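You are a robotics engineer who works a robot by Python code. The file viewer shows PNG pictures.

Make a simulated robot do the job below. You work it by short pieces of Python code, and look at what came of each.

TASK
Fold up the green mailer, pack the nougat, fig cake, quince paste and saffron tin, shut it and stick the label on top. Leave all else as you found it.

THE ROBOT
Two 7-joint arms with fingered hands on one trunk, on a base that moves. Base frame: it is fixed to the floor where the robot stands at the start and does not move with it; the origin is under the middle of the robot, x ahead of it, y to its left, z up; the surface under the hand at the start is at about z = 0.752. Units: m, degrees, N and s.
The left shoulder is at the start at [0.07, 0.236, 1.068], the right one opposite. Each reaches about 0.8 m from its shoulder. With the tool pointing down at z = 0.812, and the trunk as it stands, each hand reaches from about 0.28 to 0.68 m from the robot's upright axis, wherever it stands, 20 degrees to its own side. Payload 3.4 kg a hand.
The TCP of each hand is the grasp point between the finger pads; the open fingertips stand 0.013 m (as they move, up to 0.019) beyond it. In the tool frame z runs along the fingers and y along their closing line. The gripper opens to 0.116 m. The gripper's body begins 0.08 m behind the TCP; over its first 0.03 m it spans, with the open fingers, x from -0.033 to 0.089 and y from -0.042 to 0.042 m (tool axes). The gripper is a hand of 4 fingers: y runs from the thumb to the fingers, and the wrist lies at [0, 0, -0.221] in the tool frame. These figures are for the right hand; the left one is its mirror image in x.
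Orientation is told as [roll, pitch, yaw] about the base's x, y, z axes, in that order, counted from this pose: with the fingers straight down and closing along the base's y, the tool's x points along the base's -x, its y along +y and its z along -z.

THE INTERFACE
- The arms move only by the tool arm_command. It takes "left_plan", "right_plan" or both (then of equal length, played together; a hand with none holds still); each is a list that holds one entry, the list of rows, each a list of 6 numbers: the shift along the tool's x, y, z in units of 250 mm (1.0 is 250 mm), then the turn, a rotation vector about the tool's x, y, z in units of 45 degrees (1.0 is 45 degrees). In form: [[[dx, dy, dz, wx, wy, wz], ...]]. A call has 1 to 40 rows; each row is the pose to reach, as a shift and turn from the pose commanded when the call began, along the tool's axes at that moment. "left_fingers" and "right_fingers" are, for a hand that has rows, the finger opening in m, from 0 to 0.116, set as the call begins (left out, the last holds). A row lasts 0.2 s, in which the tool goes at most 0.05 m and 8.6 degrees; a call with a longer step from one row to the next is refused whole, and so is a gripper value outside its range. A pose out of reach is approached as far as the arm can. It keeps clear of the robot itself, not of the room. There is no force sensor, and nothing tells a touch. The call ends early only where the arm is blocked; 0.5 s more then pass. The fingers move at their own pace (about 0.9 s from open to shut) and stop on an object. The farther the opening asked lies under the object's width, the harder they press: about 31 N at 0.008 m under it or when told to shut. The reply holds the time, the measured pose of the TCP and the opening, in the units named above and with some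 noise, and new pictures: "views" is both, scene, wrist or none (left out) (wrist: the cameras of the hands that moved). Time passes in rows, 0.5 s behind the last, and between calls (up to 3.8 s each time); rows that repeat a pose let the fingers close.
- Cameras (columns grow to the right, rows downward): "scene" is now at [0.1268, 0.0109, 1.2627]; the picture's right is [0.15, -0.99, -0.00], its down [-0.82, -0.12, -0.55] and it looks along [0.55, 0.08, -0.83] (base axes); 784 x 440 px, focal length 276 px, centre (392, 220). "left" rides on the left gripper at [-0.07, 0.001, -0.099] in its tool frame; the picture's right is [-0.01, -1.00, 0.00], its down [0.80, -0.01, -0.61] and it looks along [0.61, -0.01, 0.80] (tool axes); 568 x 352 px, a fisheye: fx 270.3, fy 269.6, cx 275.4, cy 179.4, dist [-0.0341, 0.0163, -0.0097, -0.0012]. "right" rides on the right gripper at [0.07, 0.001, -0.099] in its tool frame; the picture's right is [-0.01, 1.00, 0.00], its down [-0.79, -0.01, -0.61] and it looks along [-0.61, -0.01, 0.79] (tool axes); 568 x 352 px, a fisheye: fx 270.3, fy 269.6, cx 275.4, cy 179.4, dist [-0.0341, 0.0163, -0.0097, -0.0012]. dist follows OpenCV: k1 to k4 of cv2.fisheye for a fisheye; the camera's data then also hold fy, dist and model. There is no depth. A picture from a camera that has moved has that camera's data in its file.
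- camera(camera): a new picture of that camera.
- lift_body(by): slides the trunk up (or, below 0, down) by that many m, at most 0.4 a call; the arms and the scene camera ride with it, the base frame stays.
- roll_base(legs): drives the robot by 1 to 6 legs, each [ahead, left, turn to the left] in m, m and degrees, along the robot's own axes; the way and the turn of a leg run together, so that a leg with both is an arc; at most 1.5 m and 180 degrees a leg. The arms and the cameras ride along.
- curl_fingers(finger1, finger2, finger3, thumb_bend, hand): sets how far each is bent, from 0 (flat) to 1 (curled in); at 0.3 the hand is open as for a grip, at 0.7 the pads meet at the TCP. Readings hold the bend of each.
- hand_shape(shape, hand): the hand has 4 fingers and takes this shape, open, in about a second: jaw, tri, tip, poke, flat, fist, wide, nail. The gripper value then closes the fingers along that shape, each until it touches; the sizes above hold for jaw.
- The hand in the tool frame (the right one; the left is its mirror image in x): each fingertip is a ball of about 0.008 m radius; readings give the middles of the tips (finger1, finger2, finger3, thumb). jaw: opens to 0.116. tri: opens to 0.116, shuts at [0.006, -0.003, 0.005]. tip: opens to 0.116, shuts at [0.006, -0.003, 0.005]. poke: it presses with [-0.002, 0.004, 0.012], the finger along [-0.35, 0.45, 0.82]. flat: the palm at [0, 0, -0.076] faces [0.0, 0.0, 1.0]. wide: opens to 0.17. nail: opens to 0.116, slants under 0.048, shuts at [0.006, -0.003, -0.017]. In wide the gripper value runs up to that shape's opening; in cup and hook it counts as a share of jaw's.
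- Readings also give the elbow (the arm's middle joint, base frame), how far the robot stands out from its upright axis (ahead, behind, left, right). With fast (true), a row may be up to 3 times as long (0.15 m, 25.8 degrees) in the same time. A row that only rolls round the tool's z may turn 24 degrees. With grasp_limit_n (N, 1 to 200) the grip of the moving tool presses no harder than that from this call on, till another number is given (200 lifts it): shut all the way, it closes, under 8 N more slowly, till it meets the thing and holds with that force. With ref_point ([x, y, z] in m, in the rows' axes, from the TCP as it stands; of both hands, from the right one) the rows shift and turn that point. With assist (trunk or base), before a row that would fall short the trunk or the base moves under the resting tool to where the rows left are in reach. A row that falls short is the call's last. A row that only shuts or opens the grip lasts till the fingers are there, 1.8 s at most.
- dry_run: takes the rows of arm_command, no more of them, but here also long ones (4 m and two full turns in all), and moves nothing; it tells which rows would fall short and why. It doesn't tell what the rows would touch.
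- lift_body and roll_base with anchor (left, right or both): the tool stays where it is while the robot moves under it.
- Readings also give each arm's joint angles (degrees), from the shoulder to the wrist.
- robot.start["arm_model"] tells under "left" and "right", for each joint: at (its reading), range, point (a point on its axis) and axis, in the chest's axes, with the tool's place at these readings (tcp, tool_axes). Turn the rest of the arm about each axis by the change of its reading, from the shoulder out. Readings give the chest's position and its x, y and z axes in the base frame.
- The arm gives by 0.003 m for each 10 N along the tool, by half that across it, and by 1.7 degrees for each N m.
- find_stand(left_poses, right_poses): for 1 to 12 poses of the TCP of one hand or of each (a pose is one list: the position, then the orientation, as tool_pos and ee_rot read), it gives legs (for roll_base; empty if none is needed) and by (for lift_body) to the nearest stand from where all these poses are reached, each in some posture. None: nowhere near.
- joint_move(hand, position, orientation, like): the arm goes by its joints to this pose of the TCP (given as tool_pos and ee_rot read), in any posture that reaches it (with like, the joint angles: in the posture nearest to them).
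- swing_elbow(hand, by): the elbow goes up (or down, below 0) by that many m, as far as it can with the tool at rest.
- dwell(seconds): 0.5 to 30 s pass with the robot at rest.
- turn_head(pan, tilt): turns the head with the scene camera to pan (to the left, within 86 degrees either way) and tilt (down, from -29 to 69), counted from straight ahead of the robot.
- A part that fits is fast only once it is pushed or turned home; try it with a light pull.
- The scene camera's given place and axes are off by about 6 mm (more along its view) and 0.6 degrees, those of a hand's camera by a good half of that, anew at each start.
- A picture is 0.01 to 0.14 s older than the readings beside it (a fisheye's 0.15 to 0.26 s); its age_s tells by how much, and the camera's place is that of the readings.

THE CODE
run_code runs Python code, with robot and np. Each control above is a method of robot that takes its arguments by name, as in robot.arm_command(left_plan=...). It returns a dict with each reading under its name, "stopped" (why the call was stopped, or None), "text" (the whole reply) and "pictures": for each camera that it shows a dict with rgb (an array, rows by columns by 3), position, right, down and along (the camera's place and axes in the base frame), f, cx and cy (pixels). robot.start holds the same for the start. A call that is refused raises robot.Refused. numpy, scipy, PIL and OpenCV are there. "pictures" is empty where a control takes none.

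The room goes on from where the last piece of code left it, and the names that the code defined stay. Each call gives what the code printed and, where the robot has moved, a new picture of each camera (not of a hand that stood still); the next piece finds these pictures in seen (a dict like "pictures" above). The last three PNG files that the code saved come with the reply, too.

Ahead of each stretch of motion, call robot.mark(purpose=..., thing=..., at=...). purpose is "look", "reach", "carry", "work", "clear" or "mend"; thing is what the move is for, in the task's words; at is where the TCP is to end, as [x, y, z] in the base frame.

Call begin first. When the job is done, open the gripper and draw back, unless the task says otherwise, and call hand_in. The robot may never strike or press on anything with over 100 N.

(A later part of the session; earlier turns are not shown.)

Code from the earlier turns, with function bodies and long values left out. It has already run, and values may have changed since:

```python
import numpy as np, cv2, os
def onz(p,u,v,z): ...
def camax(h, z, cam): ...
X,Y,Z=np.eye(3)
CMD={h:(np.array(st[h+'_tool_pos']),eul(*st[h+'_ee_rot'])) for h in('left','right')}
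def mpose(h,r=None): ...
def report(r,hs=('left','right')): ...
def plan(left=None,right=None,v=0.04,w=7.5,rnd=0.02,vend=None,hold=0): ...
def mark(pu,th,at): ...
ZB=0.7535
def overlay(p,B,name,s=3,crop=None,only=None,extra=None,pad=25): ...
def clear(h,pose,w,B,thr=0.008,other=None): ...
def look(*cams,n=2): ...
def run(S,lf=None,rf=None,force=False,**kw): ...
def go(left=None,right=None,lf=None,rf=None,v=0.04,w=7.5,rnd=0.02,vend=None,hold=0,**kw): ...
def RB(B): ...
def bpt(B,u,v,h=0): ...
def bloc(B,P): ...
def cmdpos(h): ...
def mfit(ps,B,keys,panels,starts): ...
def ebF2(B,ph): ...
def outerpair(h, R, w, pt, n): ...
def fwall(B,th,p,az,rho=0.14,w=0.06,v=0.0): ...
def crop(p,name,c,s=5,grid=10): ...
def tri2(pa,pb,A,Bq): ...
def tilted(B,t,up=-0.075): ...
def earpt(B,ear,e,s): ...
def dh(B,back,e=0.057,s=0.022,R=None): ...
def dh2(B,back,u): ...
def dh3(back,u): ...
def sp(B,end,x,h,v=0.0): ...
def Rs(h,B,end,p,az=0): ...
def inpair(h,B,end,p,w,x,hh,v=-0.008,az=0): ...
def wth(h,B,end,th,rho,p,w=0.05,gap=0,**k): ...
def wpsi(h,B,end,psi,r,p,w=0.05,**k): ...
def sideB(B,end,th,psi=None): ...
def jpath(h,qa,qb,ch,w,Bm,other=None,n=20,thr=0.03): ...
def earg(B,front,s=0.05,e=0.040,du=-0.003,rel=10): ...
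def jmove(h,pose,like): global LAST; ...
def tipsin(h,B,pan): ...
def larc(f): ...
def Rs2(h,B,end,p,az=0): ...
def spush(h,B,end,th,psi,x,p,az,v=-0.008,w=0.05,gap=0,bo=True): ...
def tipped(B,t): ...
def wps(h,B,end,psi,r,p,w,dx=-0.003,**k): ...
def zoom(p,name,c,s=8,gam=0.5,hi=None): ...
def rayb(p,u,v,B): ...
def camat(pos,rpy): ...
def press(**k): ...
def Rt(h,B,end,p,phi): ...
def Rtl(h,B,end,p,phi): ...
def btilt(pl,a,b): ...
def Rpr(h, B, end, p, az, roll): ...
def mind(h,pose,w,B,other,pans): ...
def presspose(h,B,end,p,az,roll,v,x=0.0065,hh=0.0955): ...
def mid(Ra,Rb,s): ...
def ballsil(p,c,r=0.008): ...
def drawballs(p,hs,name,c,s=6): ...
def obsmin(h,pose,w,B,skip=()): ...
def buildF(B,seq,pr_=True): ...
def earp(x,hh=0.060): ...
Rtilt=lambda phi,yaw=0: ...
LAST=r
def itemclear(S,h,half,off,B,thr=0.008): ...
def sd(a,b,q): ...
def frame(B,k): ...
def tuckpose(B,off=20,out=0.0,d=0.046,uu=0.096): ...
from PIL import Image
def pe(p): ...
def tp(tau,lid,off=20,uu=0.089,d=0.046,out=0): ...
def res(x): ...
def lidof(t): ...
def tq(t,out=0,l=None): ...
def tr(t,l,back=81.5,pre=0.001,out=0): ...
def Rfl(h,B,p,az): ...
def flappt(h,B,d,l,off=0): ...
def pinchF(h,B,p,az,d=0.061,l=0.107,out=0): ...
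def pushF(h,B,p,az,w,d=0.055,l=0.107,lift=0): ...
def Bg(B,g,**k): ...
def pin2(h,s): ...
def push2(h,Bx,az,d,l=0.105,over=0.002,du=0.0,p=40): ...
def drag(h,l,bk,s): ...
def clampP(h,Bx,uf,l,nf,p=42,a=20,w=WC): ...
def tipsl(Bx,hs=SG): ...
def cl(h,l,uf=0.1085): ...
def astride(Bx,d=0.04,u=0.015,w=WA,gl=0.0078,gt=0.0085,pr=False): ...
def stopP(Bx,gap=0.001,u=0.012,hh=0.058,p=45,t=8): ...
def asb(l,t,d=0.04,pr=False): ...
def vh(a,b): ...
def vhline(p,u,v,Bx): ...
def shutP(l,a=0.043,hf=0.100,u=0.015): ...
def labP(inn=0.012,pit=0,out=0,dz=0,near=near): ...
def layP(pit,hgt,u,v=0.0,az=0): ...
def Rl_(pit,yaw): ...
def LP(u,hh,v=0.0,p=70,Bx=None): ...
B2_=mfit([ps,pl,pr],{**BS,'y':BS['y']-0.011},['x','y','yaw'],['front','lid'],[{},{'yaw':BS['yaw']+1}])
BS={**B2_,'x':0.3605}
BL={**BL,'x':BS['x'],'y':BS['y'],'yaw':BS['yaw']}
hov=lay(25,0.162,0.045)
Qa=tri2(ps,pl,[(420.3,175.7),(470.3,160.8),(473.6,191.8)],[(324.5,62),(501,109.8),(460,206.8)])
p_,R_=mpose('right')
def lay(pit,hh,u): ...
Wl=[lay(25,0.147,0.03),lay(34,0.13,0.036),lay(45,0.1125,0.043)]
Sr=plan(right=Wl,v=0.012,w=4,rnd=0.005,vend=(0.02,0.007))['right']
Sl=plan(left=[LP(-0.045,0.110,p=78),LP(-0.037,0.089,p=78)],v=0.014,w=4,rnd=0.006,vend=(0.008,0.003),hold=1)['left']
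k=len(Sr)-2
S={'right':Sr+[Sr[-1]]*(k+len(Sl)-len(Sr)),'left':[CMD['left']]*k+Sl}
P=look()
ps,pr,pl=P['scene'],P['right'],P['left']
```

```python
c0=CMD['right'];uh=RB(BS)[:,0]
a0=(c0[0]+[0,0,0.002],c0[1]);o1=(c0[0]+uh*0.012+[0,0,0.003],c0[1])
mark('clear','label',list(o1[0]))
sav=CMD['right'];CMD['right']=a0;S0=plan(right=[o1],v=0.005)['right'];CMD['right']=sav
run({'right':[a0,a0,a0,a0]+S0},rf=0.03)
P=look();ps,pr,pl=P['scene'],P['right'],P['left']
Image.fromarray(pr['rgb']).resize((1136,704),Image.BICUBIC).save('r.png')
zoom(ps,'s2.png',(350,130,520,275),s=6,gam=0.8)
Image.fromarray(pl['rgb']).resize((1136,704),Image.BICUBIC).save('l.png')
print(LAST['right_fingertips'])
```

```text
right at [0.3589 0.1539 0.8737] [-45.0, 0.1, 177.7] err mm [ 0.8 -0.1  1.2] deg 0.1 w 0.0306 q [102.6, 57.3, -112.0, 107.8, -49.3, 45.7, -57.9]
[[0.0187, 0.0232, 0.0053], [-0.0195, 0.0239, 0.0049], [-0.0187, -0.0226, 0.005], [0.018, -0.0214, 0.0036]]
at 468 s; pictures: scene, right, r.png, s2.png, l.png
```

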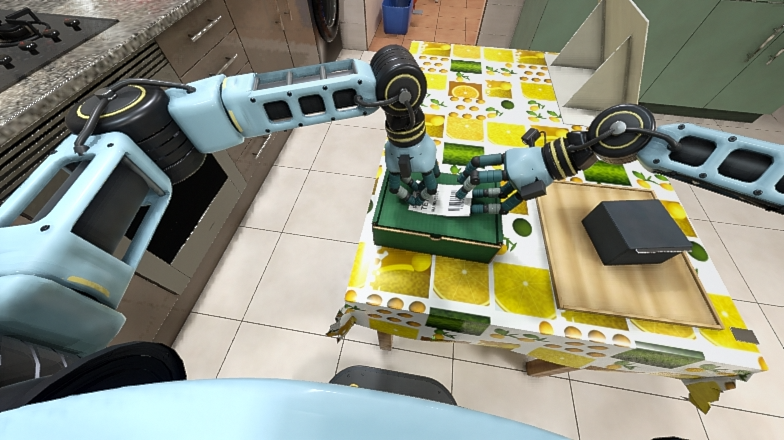

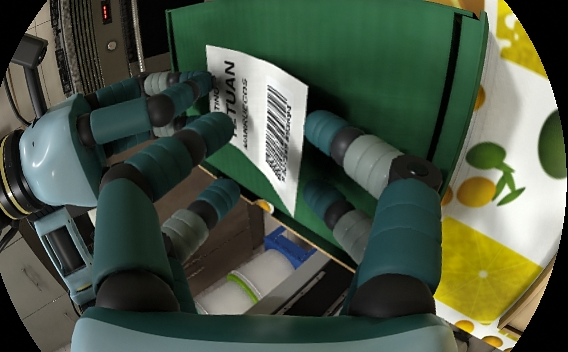

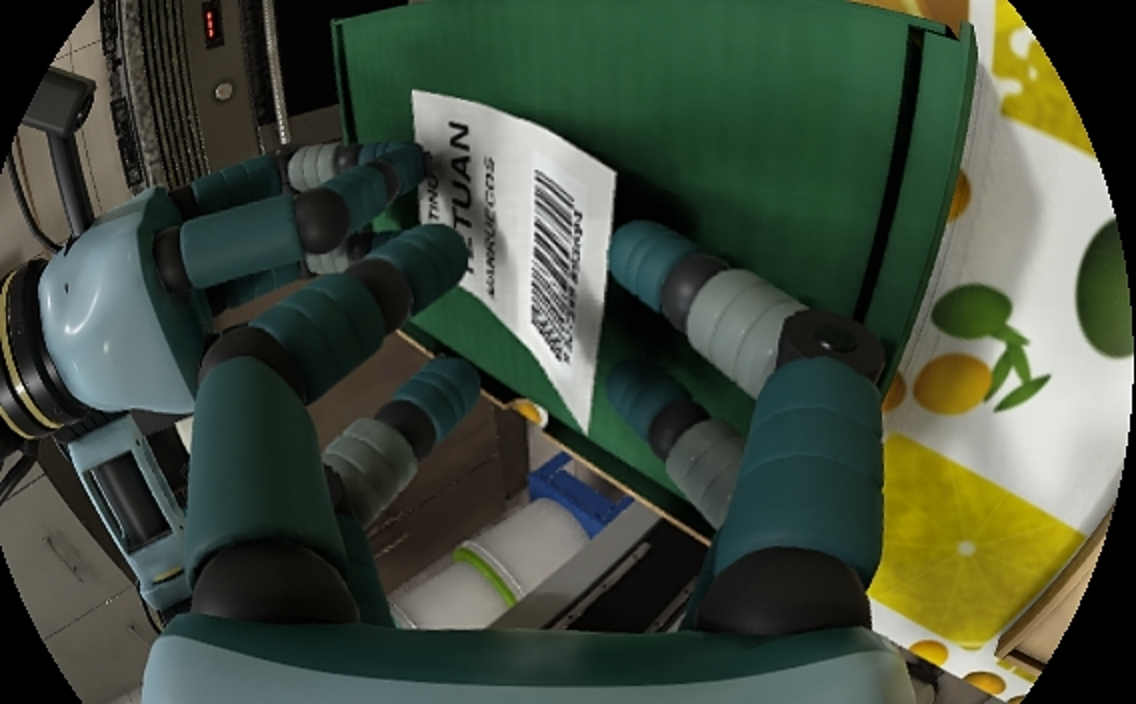

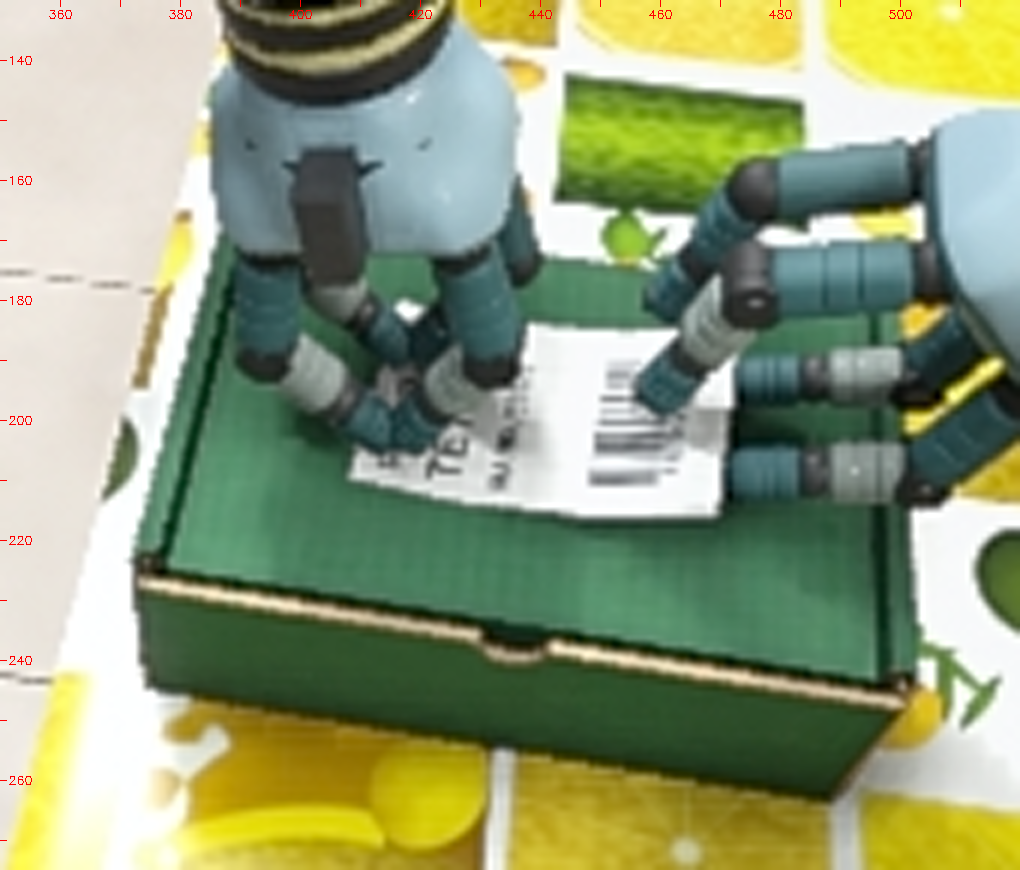

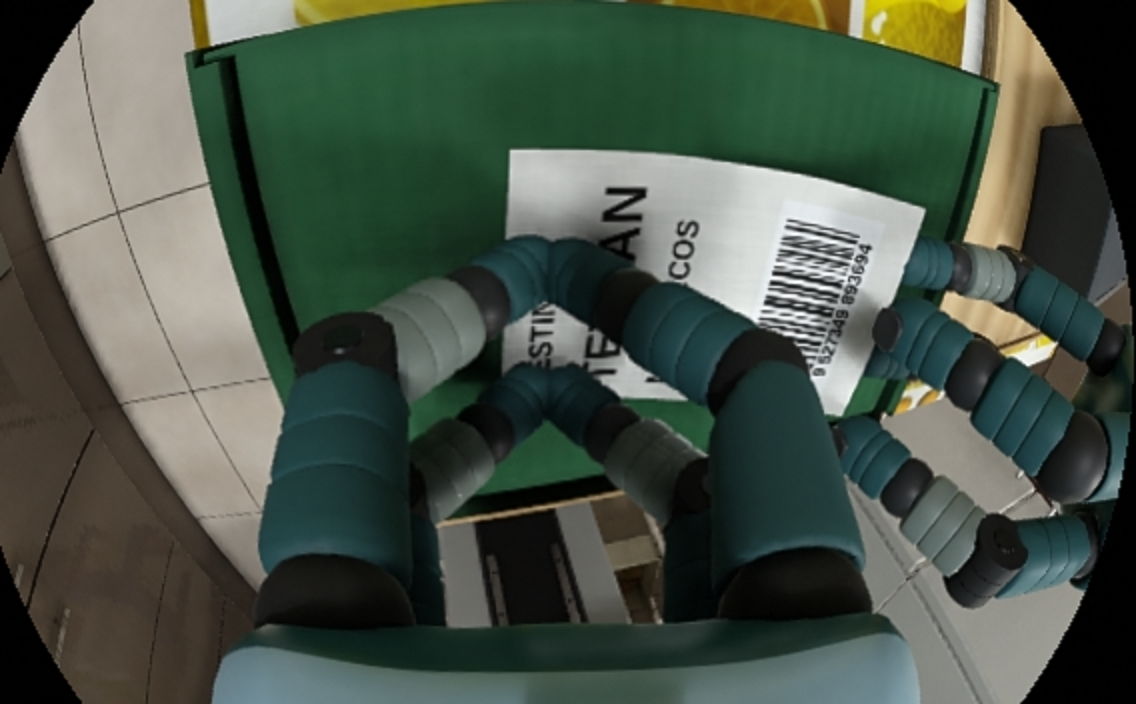

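```python
P=look(n=4);ps,pr,pl=P['scene'],P['right'],P['left']
zoom(pr,'r.png',(280,75,345,225),s=7,gam=0.6)
zoom(pl,'l.png',(395,90,490,220),s=8,gam=0.7)
Qa=tri2(pl,pr,[(462,104),(420.5,207.5)],[(308,86),(293.5,217)])
print(np.round([bloc(BS,x) for x in Qa],4))
p_,R_=mpose('right');print([np.round(bloc(BS,p_+R_@np.array(t)),4).tolist() for t in LAST['right_fingertips']])
report(LAST)
```

```text
[0.3931 0.1451 0.8556] [0.0009 0.0009]
[0.3155 0.1527 0.8556] [0.0001 0.0001]
[[ 0.066   0.0353  0.1021]
 [ 0.0616 -0.0425  0.1021]]
[[0.0713, 0.0196, 0.1001], [0.0721, -0.0186, 0.0998], [0.0391, -0.0179, 0.1326], [0.0409, 0.0188, 0.1328]]
left at [0.3614 0.251  0.8514] [-12.1, -0.2, -2.5] err mm [-0.7  0.5  4. ] deg 0.3 w 0.0 q [85.7, 24.3, -85.1, 93.1, -89.1, 82.3, -24.4]
right at [0.3589 0.1539 0.8737] [-45.0, 0.1, 177.7] err mm [ 0.8 -0.1  1.2] deg 0.1 w 0.0306 q [102.6, 57.3, -112.0, 107.8, -49.3, 45.7, -57.9]
at 468 s; pictures: r.png, l.png
```

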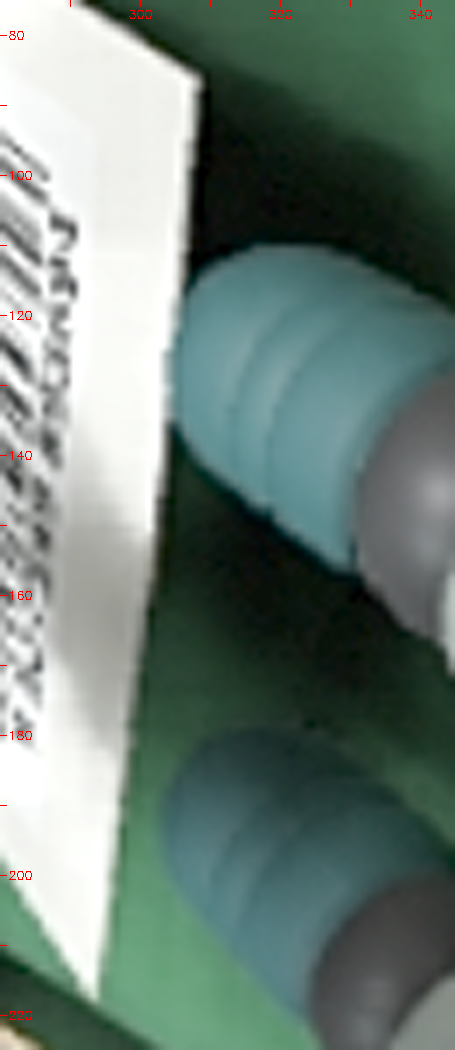

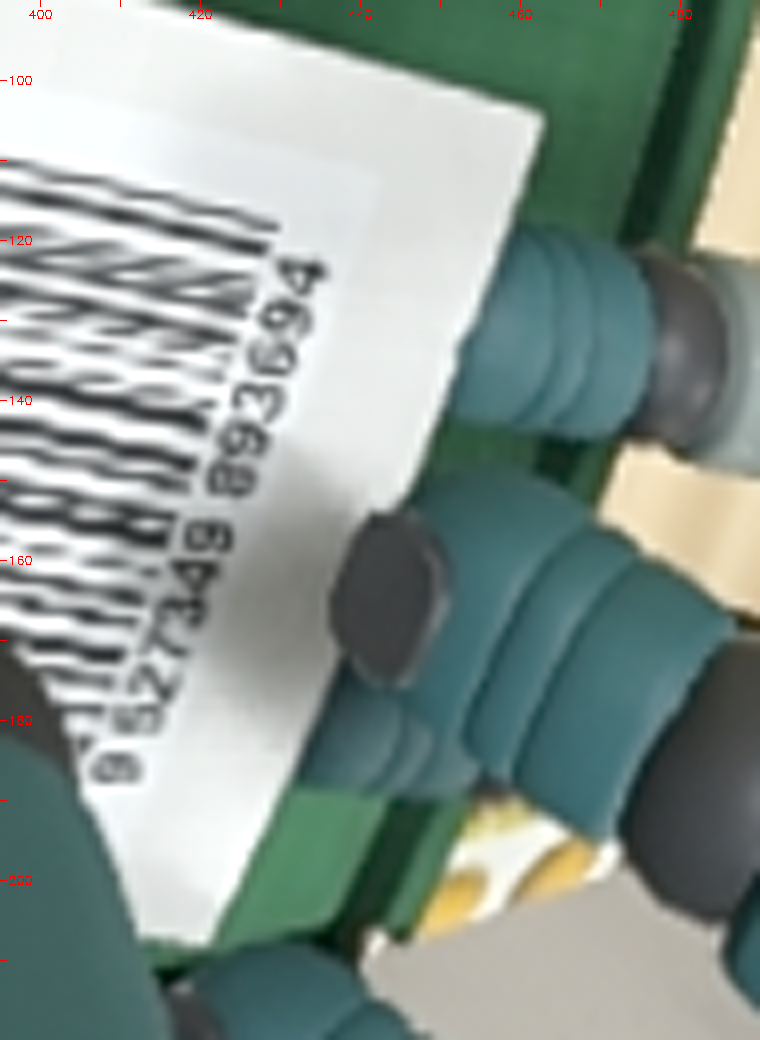

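```python
c0=CMD['right']
o1=(c0[0]+uh*0.012+[0,0,-0.001],c0[1])
go(right=[o1],v=0.004)
P=look();ps,pr,pl=P['scene'],P['right'],P['left']
Image.fromarray(pr['rgb']).resize((1136,704),Image.BICUBIC).save('r.png')
zoom(ps,'s2.png',(350,130,520,275),s=6,gam=0.8)
Image.fromarray(pl['rgb']).resize((1136,704),Image.BICUBIC).save('l.png')
report(LAST)
```

```text
right at [0.3579 0.1432 0.8723] [-45.0, 0.1, 177.7] err mm [0.3 1.2 0.8] deg 0.1 w 0.0305 q [102.2, 59.2, -111.7, 107.6, -48.9, 47.1, -59.6]
left at [0.3614 0.251  0.8513] [-12.1, -0.2, -2.5] err mm [-0.7  0.5  3.9] deg 0.3 w 0.0 q [85.7, 24.3, -85.1, 93.2, -89.1, 82.2, -24.4]
right at [0.3579 0.1432 0.8723] [-45.0, 0.1, 177.7] err mm [0.3 1.2 0.8] deg 0.1 w 0.0305 q [102.2, 59.2, -111.7, 107.6, -48.9, 47.1, -59.6]
at 469 s; pictures: scene, right, r.png, s2.png, l.png
```

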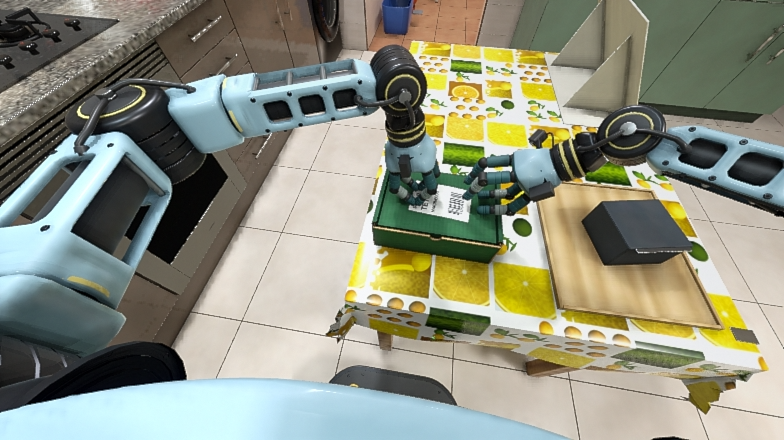

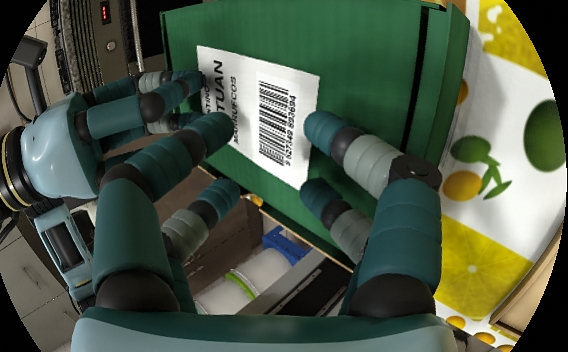

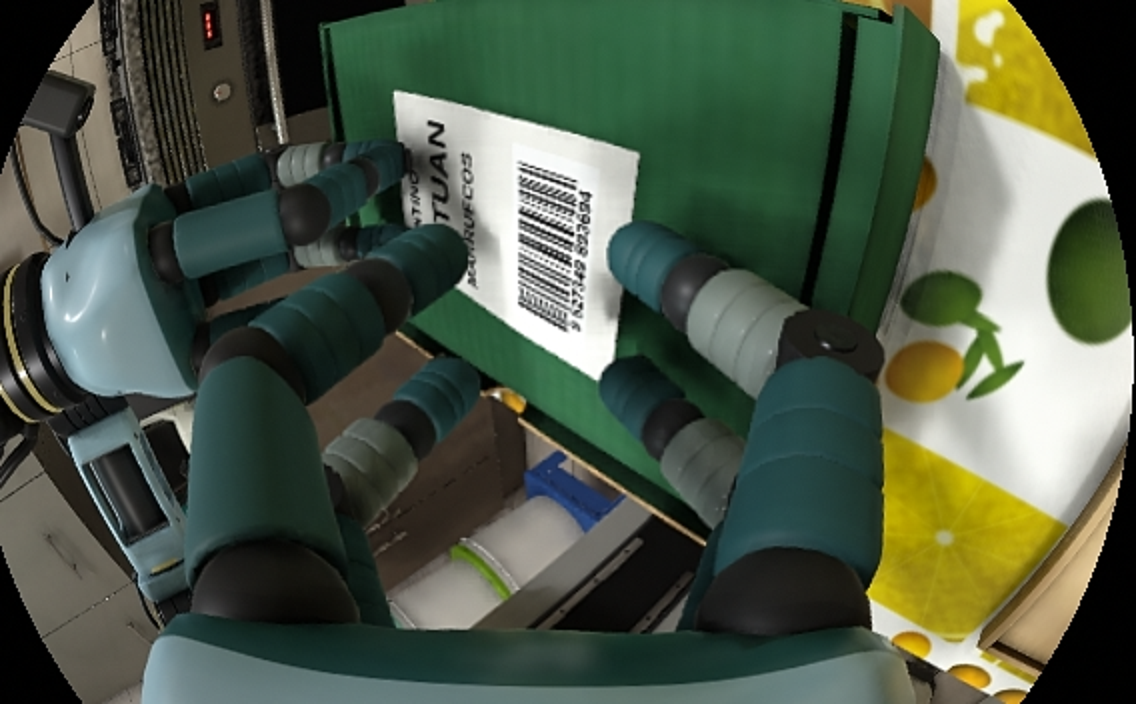

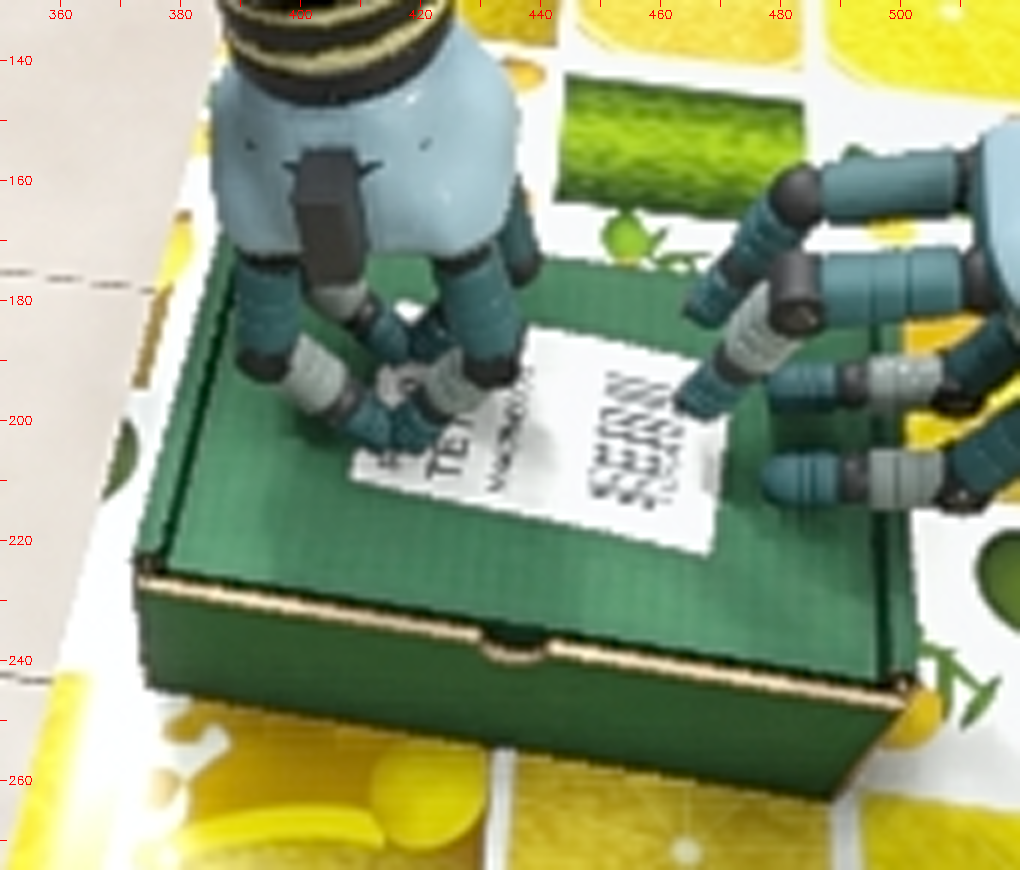

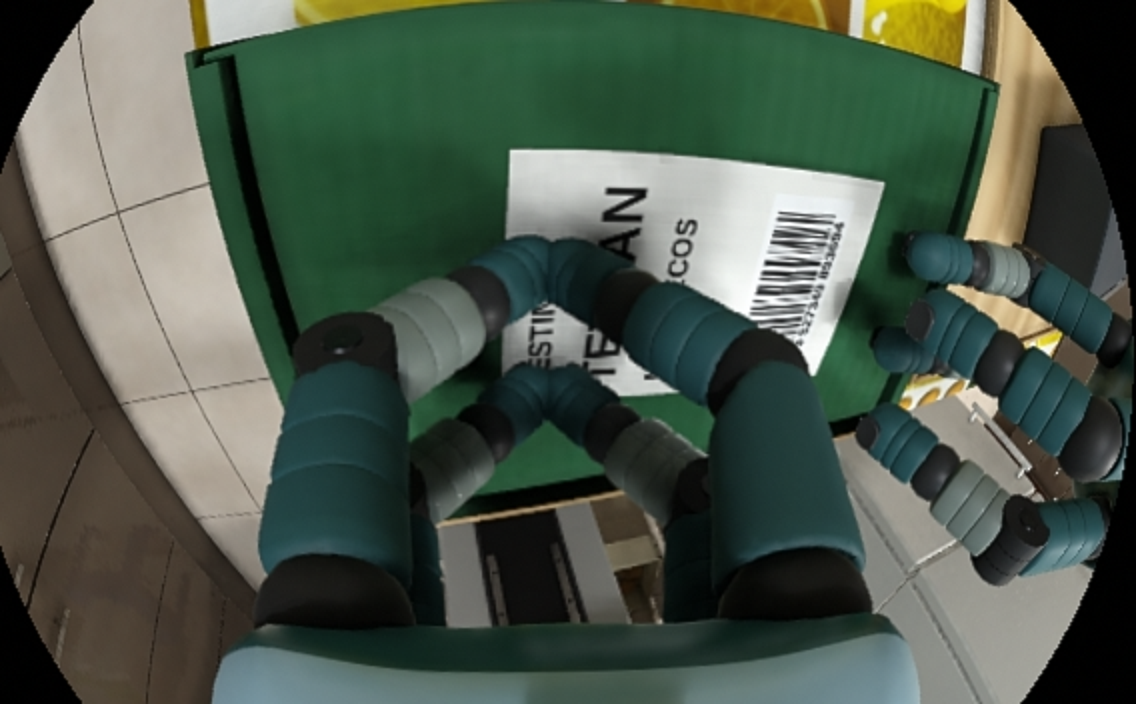

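```python
BS=mfit([ps,pl],{**BS,'y':BS['y']-0.003},['x','y','yaw'],['front','lid'],[{}])
LC=np.array([onz(pl,255.3,75,ZB+0.085),onz(pl,442,91,ZB+0.085),onz(ps,468.2,222,ZB+0.085),onz(ps,408,209.6,ZB+0.085)])
print(np.round([bloc(BS,x) for x in LC],4))
cen=LC.mean(0);ax=(LC[1]+LC[2]-LC[0]-LC[3]);ax/=np.linalg.norm(ax);print(np.round(bloc(BS,cen),4),np.degrees(np.arctan2(ax[1],ax[0])))
def LQ(s,hh,p=87):
    p=np.radians(p);R=camax('left',ax*np.cos(p)-Z*np.sin(p),np.cross(Z,ax));q=cen+ax*s;q[2]=ZB+hh
    return (q-0.005*R[:,2],R)
def seg(h,start,wps,**k):
    sav=CMD[h];CMD[h]=start;s=plan(**{h:wps},**k)[h];CMD[h]=sav;return s
cur=CMD['left'];SL=[];HP=0.0865
for s in (-0.036,0.0,0.039):
    up=(cur[0]+[0,0,0.016],cur[1])
    SL+=seg('left',cur,[up,LQ(s,0.103),LQ(s,HP)],v=0.012,w=5,rnd=0.004,vend=(0.007,0.0035),hold=2);cur=LQ(s,HP)
c0=CMD['right'];o3=(np.array([0.33,0.03,0.95]),Rl_(50,80))
SR=plan(right=[(c0[0]+uh*0.035+[0,0,0.025],c0[1]),o3],v=0.025,w=5,rnd=0.015)['right']
SR=SR+[SR[-1]]*(len(SL)-len(SR));print(len(SL))
for i in range(len(SL)):
    b=clear('right',SR[i],0.03,None,0.02,other=('left',SL[i],0))
    if b: print(i,b)
mark('work','label',list(cur[0]))
run({'left':SL,'right':SR})
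P=look();ps,pr,pl=P['scene'],P['right'],P['left']
Image.fromarray(pr['rgb']).resize((1136,704),Image.BICUBIC).save('r.png')
zoom(ps,'s2.png',(350,130,520,275),s=6,gam=0.8)
Image.fromarray(pl['rgb']).resize((1136,704),Image.BICUBIC).save('l.png')
p_,R_=mpose('left');print([np.round(bloc(BS,p_+R_@np.array(t)),4).tolist() for t in LAST['left_fingertips']])
```

```text
401.0 {'x': 0.3591, 'y': 0.2081, 'yaw': -91.5}
[[-0.0501  0.0439  0.085 ]
 [ 0.0612  0.0356  0.085 ]
 [ 0.0567 -0.0396  0.085 ]
 [-0.0575 -0.0327  0.085 ]]
[0.0026 0.0018 0.085 ] -95.3240843536692
32
left at [0.3565 0.167  0.8505] [-3.0, -0.7, -5.4] err mm [-0.8  0.1  5.5] deg 0.7 w 0.0 q [88.9, 1.3, -88.7, 74.0, -90.8, 87.9, -23.2]
right at [0.3285 0.0313 0.9481] [-40.1, 0.1, 170.2] err mm [-1.5  1.3 -1.9] deg 0.2 w 0.0305 q [114.9, 80.0, -108.2, 114.6, -53.5, 66.6, -51.0]
[[0.0368, 0.0181, 0.0931], [0.0335, -0.0195, 0.0923], [0.0428, -0.0209, 0.0931], [0.0447, 0.0172, 0.0938]]
at 476 s; pictures: scene, right, left, r.png, s2.png, l.png
```

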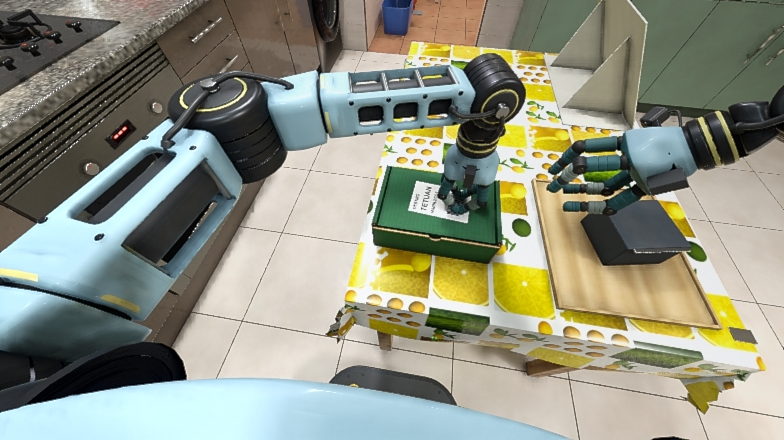

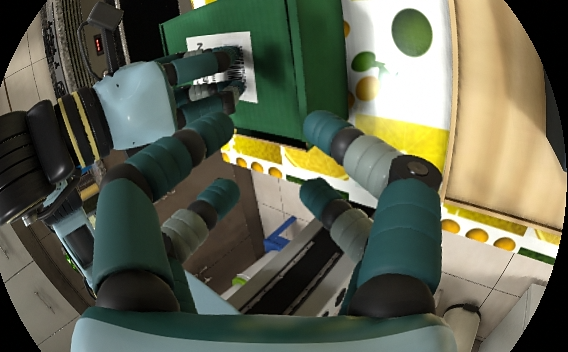

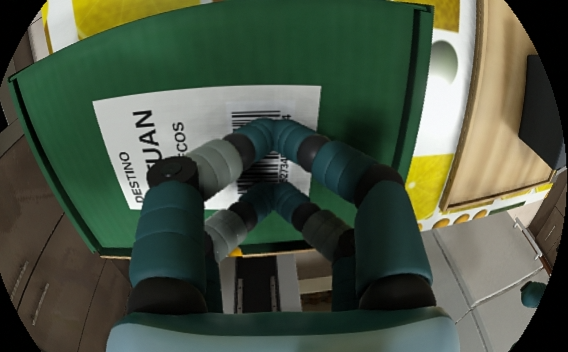

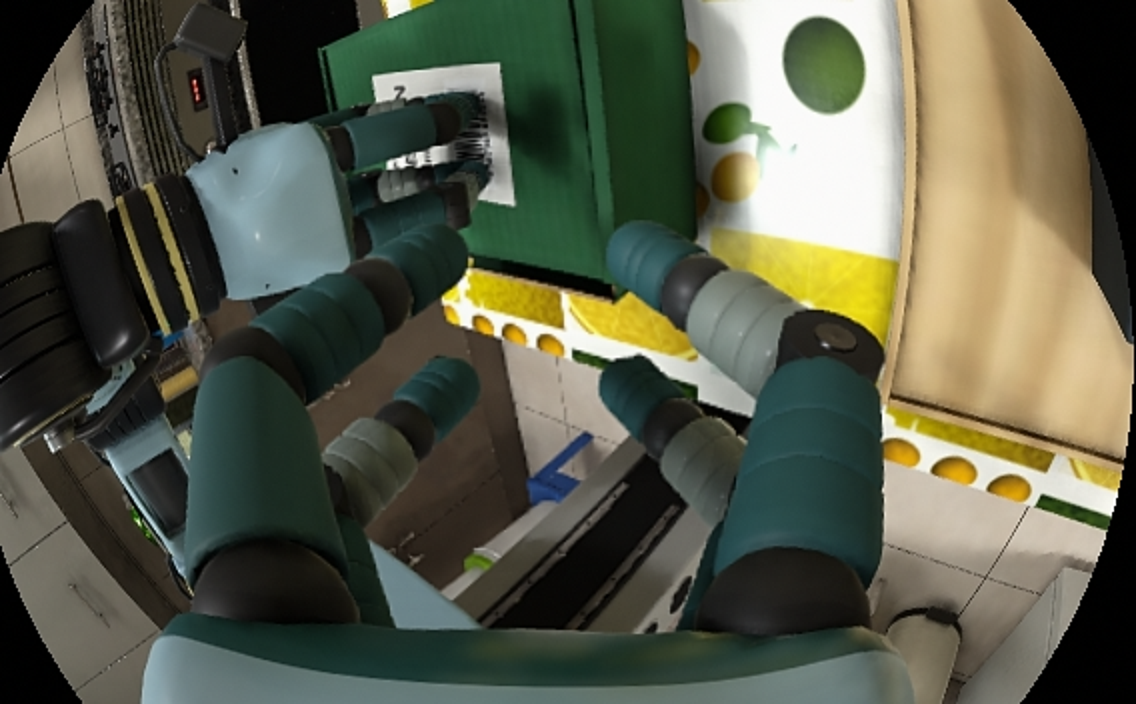

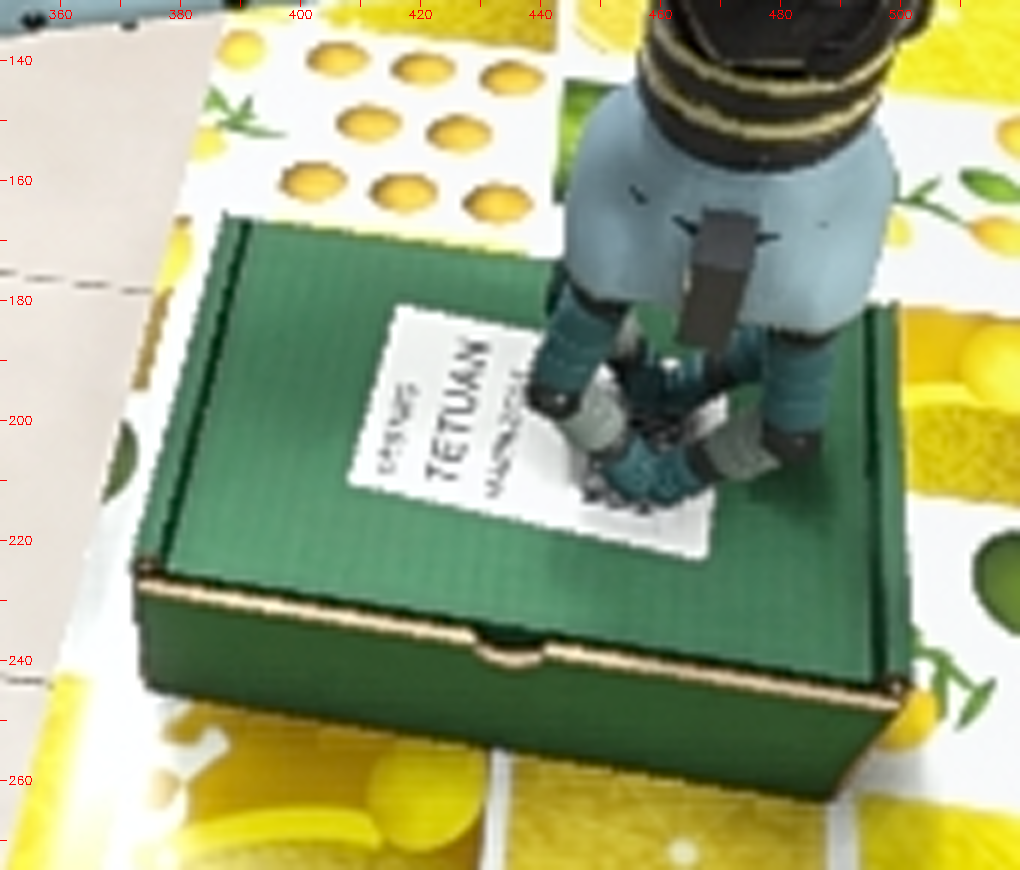

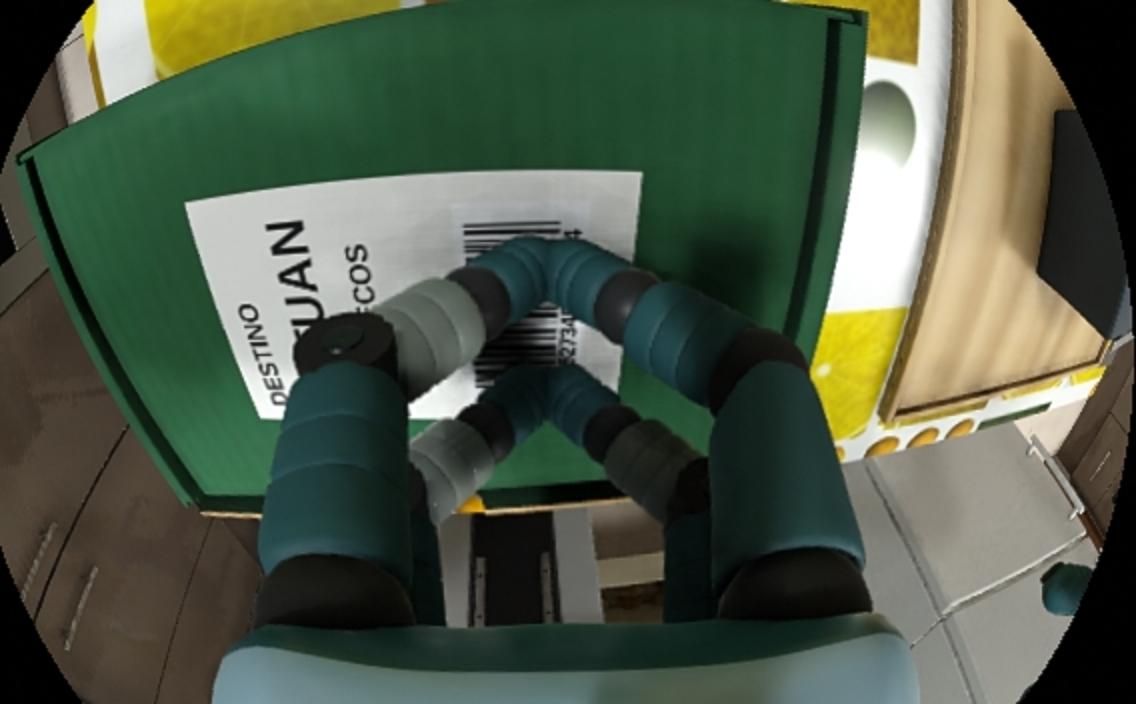

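```python
c0=CMD['left'];endL=(np.array([0.33,0.44,0.96]),c0[1]);endR=(np.array([0.32,-0.06,0.98]),Rl_(55,70))
mark('clear','green mailer',list(endL[0]))
go(left=[(c0[0]+[0,0.004,0.04],c0[1])],v=0.02,quiet=True)
P1=look('left')
go(left=[(c0[0]+[-0.01,0.08,0.095],c0[1]),endL],right=[endR],lf=0.09,rf=0.09,v=0.04,w=6,rnd=0.02)
P=look(n=4);ps,pr,pl=P['scene'],P['right'],P['left']
zoom(ps,'s2.png',(350,140,520,275),s=6,gam=0.7)
Image.fromarray(P1['left']['rgb']).resize((1136,704),Image.BICUBIC).save('l.png')
Image.fromarray(ps['rgb']).resize((1568,880),Image.BICUBIC).save('s.png')
```

```text
left at [0.3294 0.4385 0.9605] [-3.1, 0.0, -5.5] err mm [-0.6 -1.5  0.5] deg 0.2 w 0.0895 q [94.7, 52.1, -75.6, 108.6, -79.4, 103.6, -37.4]
right at [ 0.3202 -0.0582  0.9779] [-35.2, -0.1, 160.2] err mm [ 0.2  1.8 -2.1] deg 0.3 w 0.0893 q [118.2, 89.9, -102.2, 111.5, -58.5, 80.3, -46.4]
at 479 s; pictures: scene, right, left, s2.png, l.png, s.png
```

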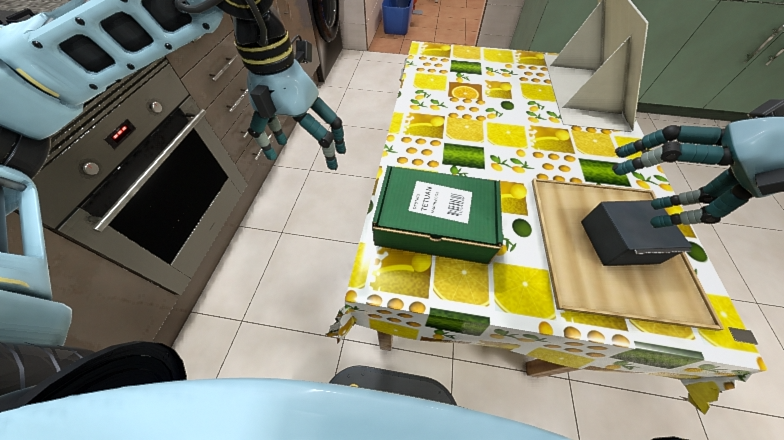

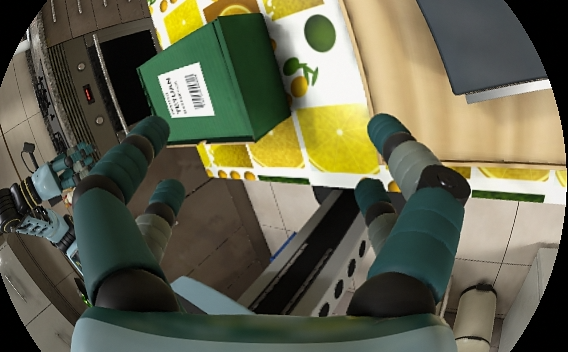

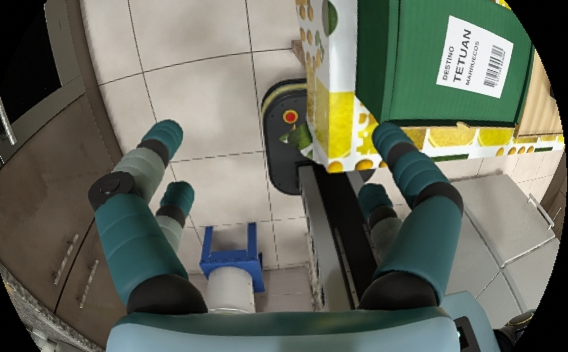

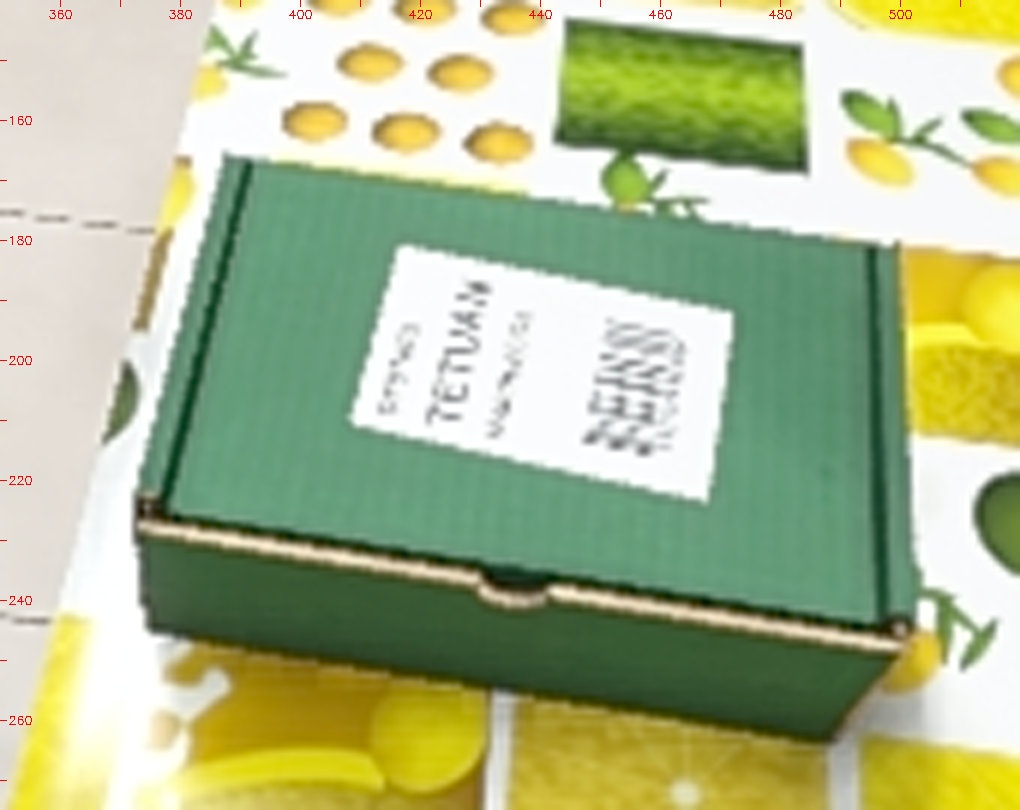

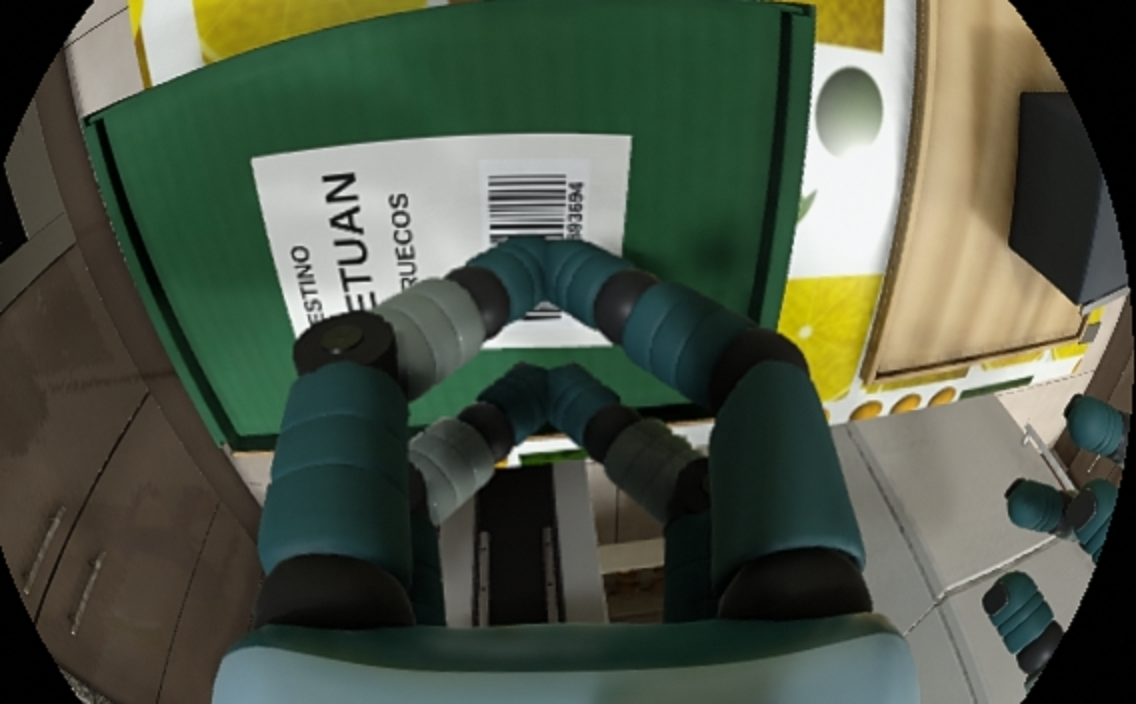

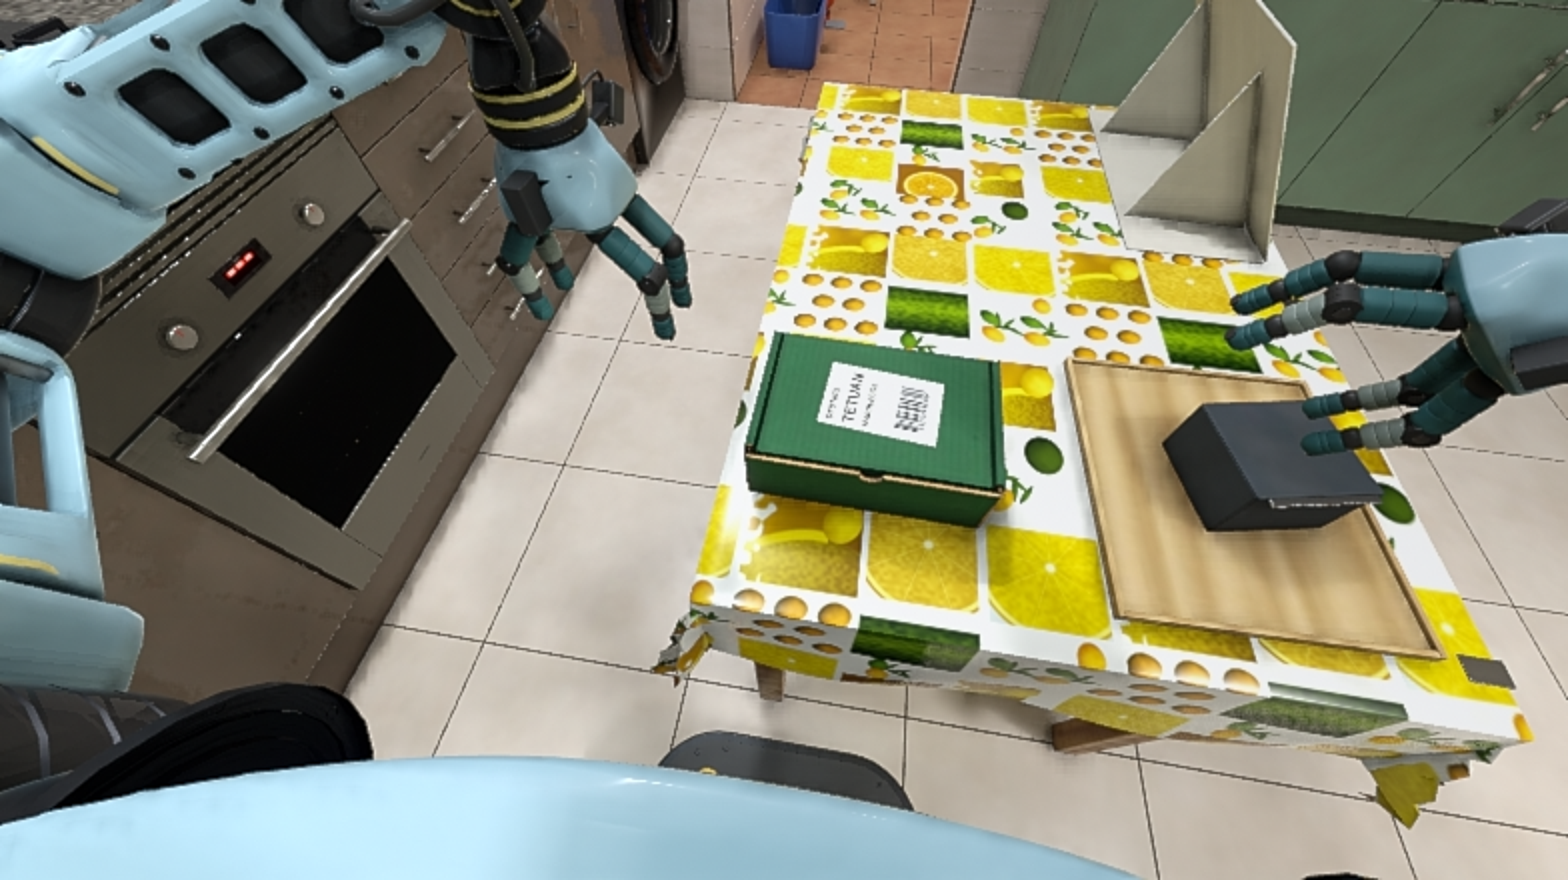

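```python
BZ=mfit([ps,pl,pr],BS,['x','y','yaw','front','back','lid'],['front','lid','oF','oN'],[{},{'lid':88}])
zoom(pr,'r.png',(130,0,300,150),s=6,gam=0.6)
zoom(pl,'l.png',(345,0,545,150),s=5,gam=0.6)
print(np.round([bloc(BZ,x) for x in tri2(ps,pl,[(416,180.5),(472,192),(468,223.3),(408,210.5)],[(450,15.5),(514,43),(499.5,98.5),(436.3,84.5)])],4))
```

```text
1063.1 {'x': 0.3592, 'y': 0.2095, 'yaw': -91.5, 'front': 87.6, 'back': 89.4, 'lid': 91.6}
[0.4042 0.2599 0.8399] [0.0005 0.0005]
[0.394  0.1451 0.8376] [0.0008 0.0008]
[0.3176 0.1528 0.8347] [0.0017 0.0017]
[0.3288 0.2669 0.8359] [0.0006 0.0006]
[[-0.0515  0.0438  0.0864]
 [ 0.0635  0.0364  0.0841]
 [ 0.0578 -0.0401  0.0812]
 [-0.0566 -0.0318  0.0824]]
at 479 s; pictures: r.png, l.png
```

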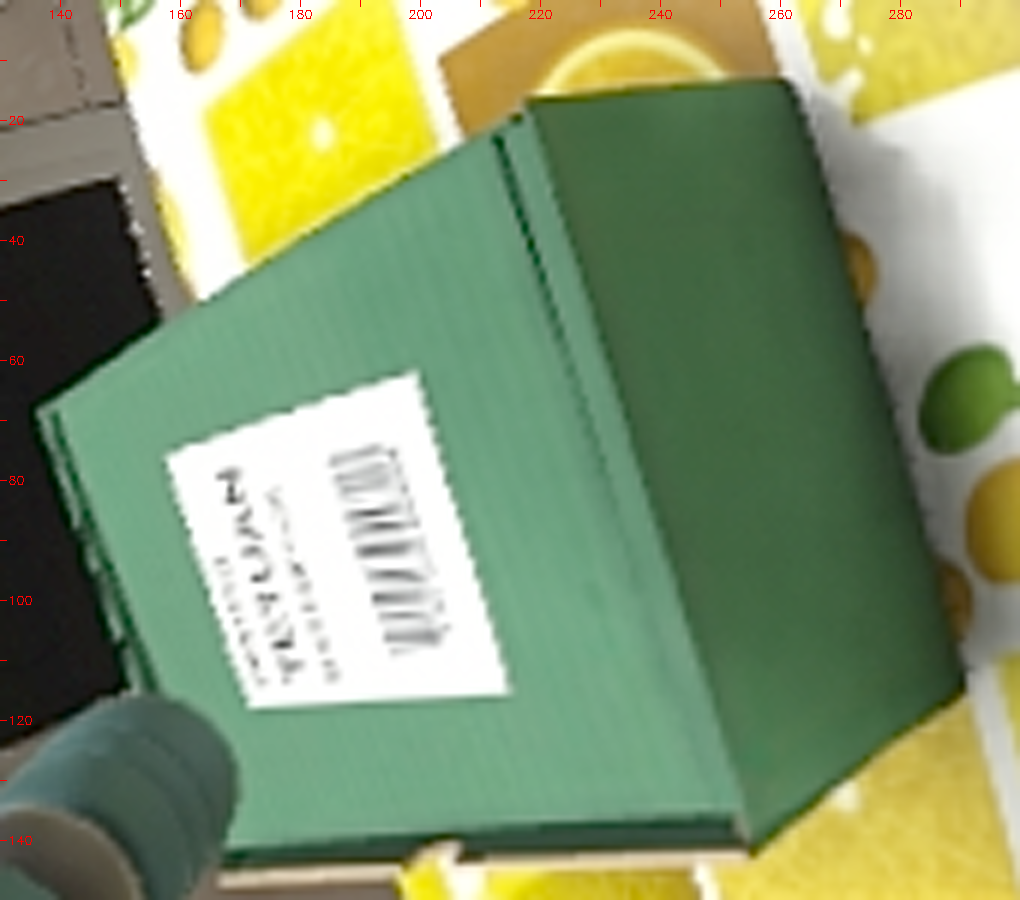

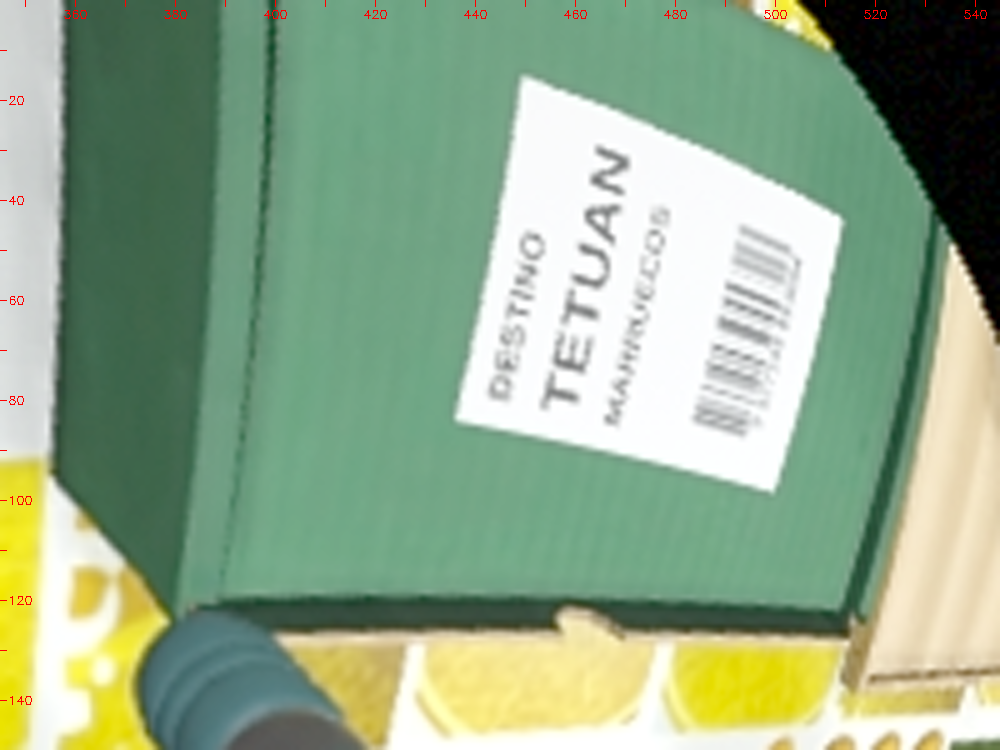

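Request:
hand_in()

```text
Handed in.
```

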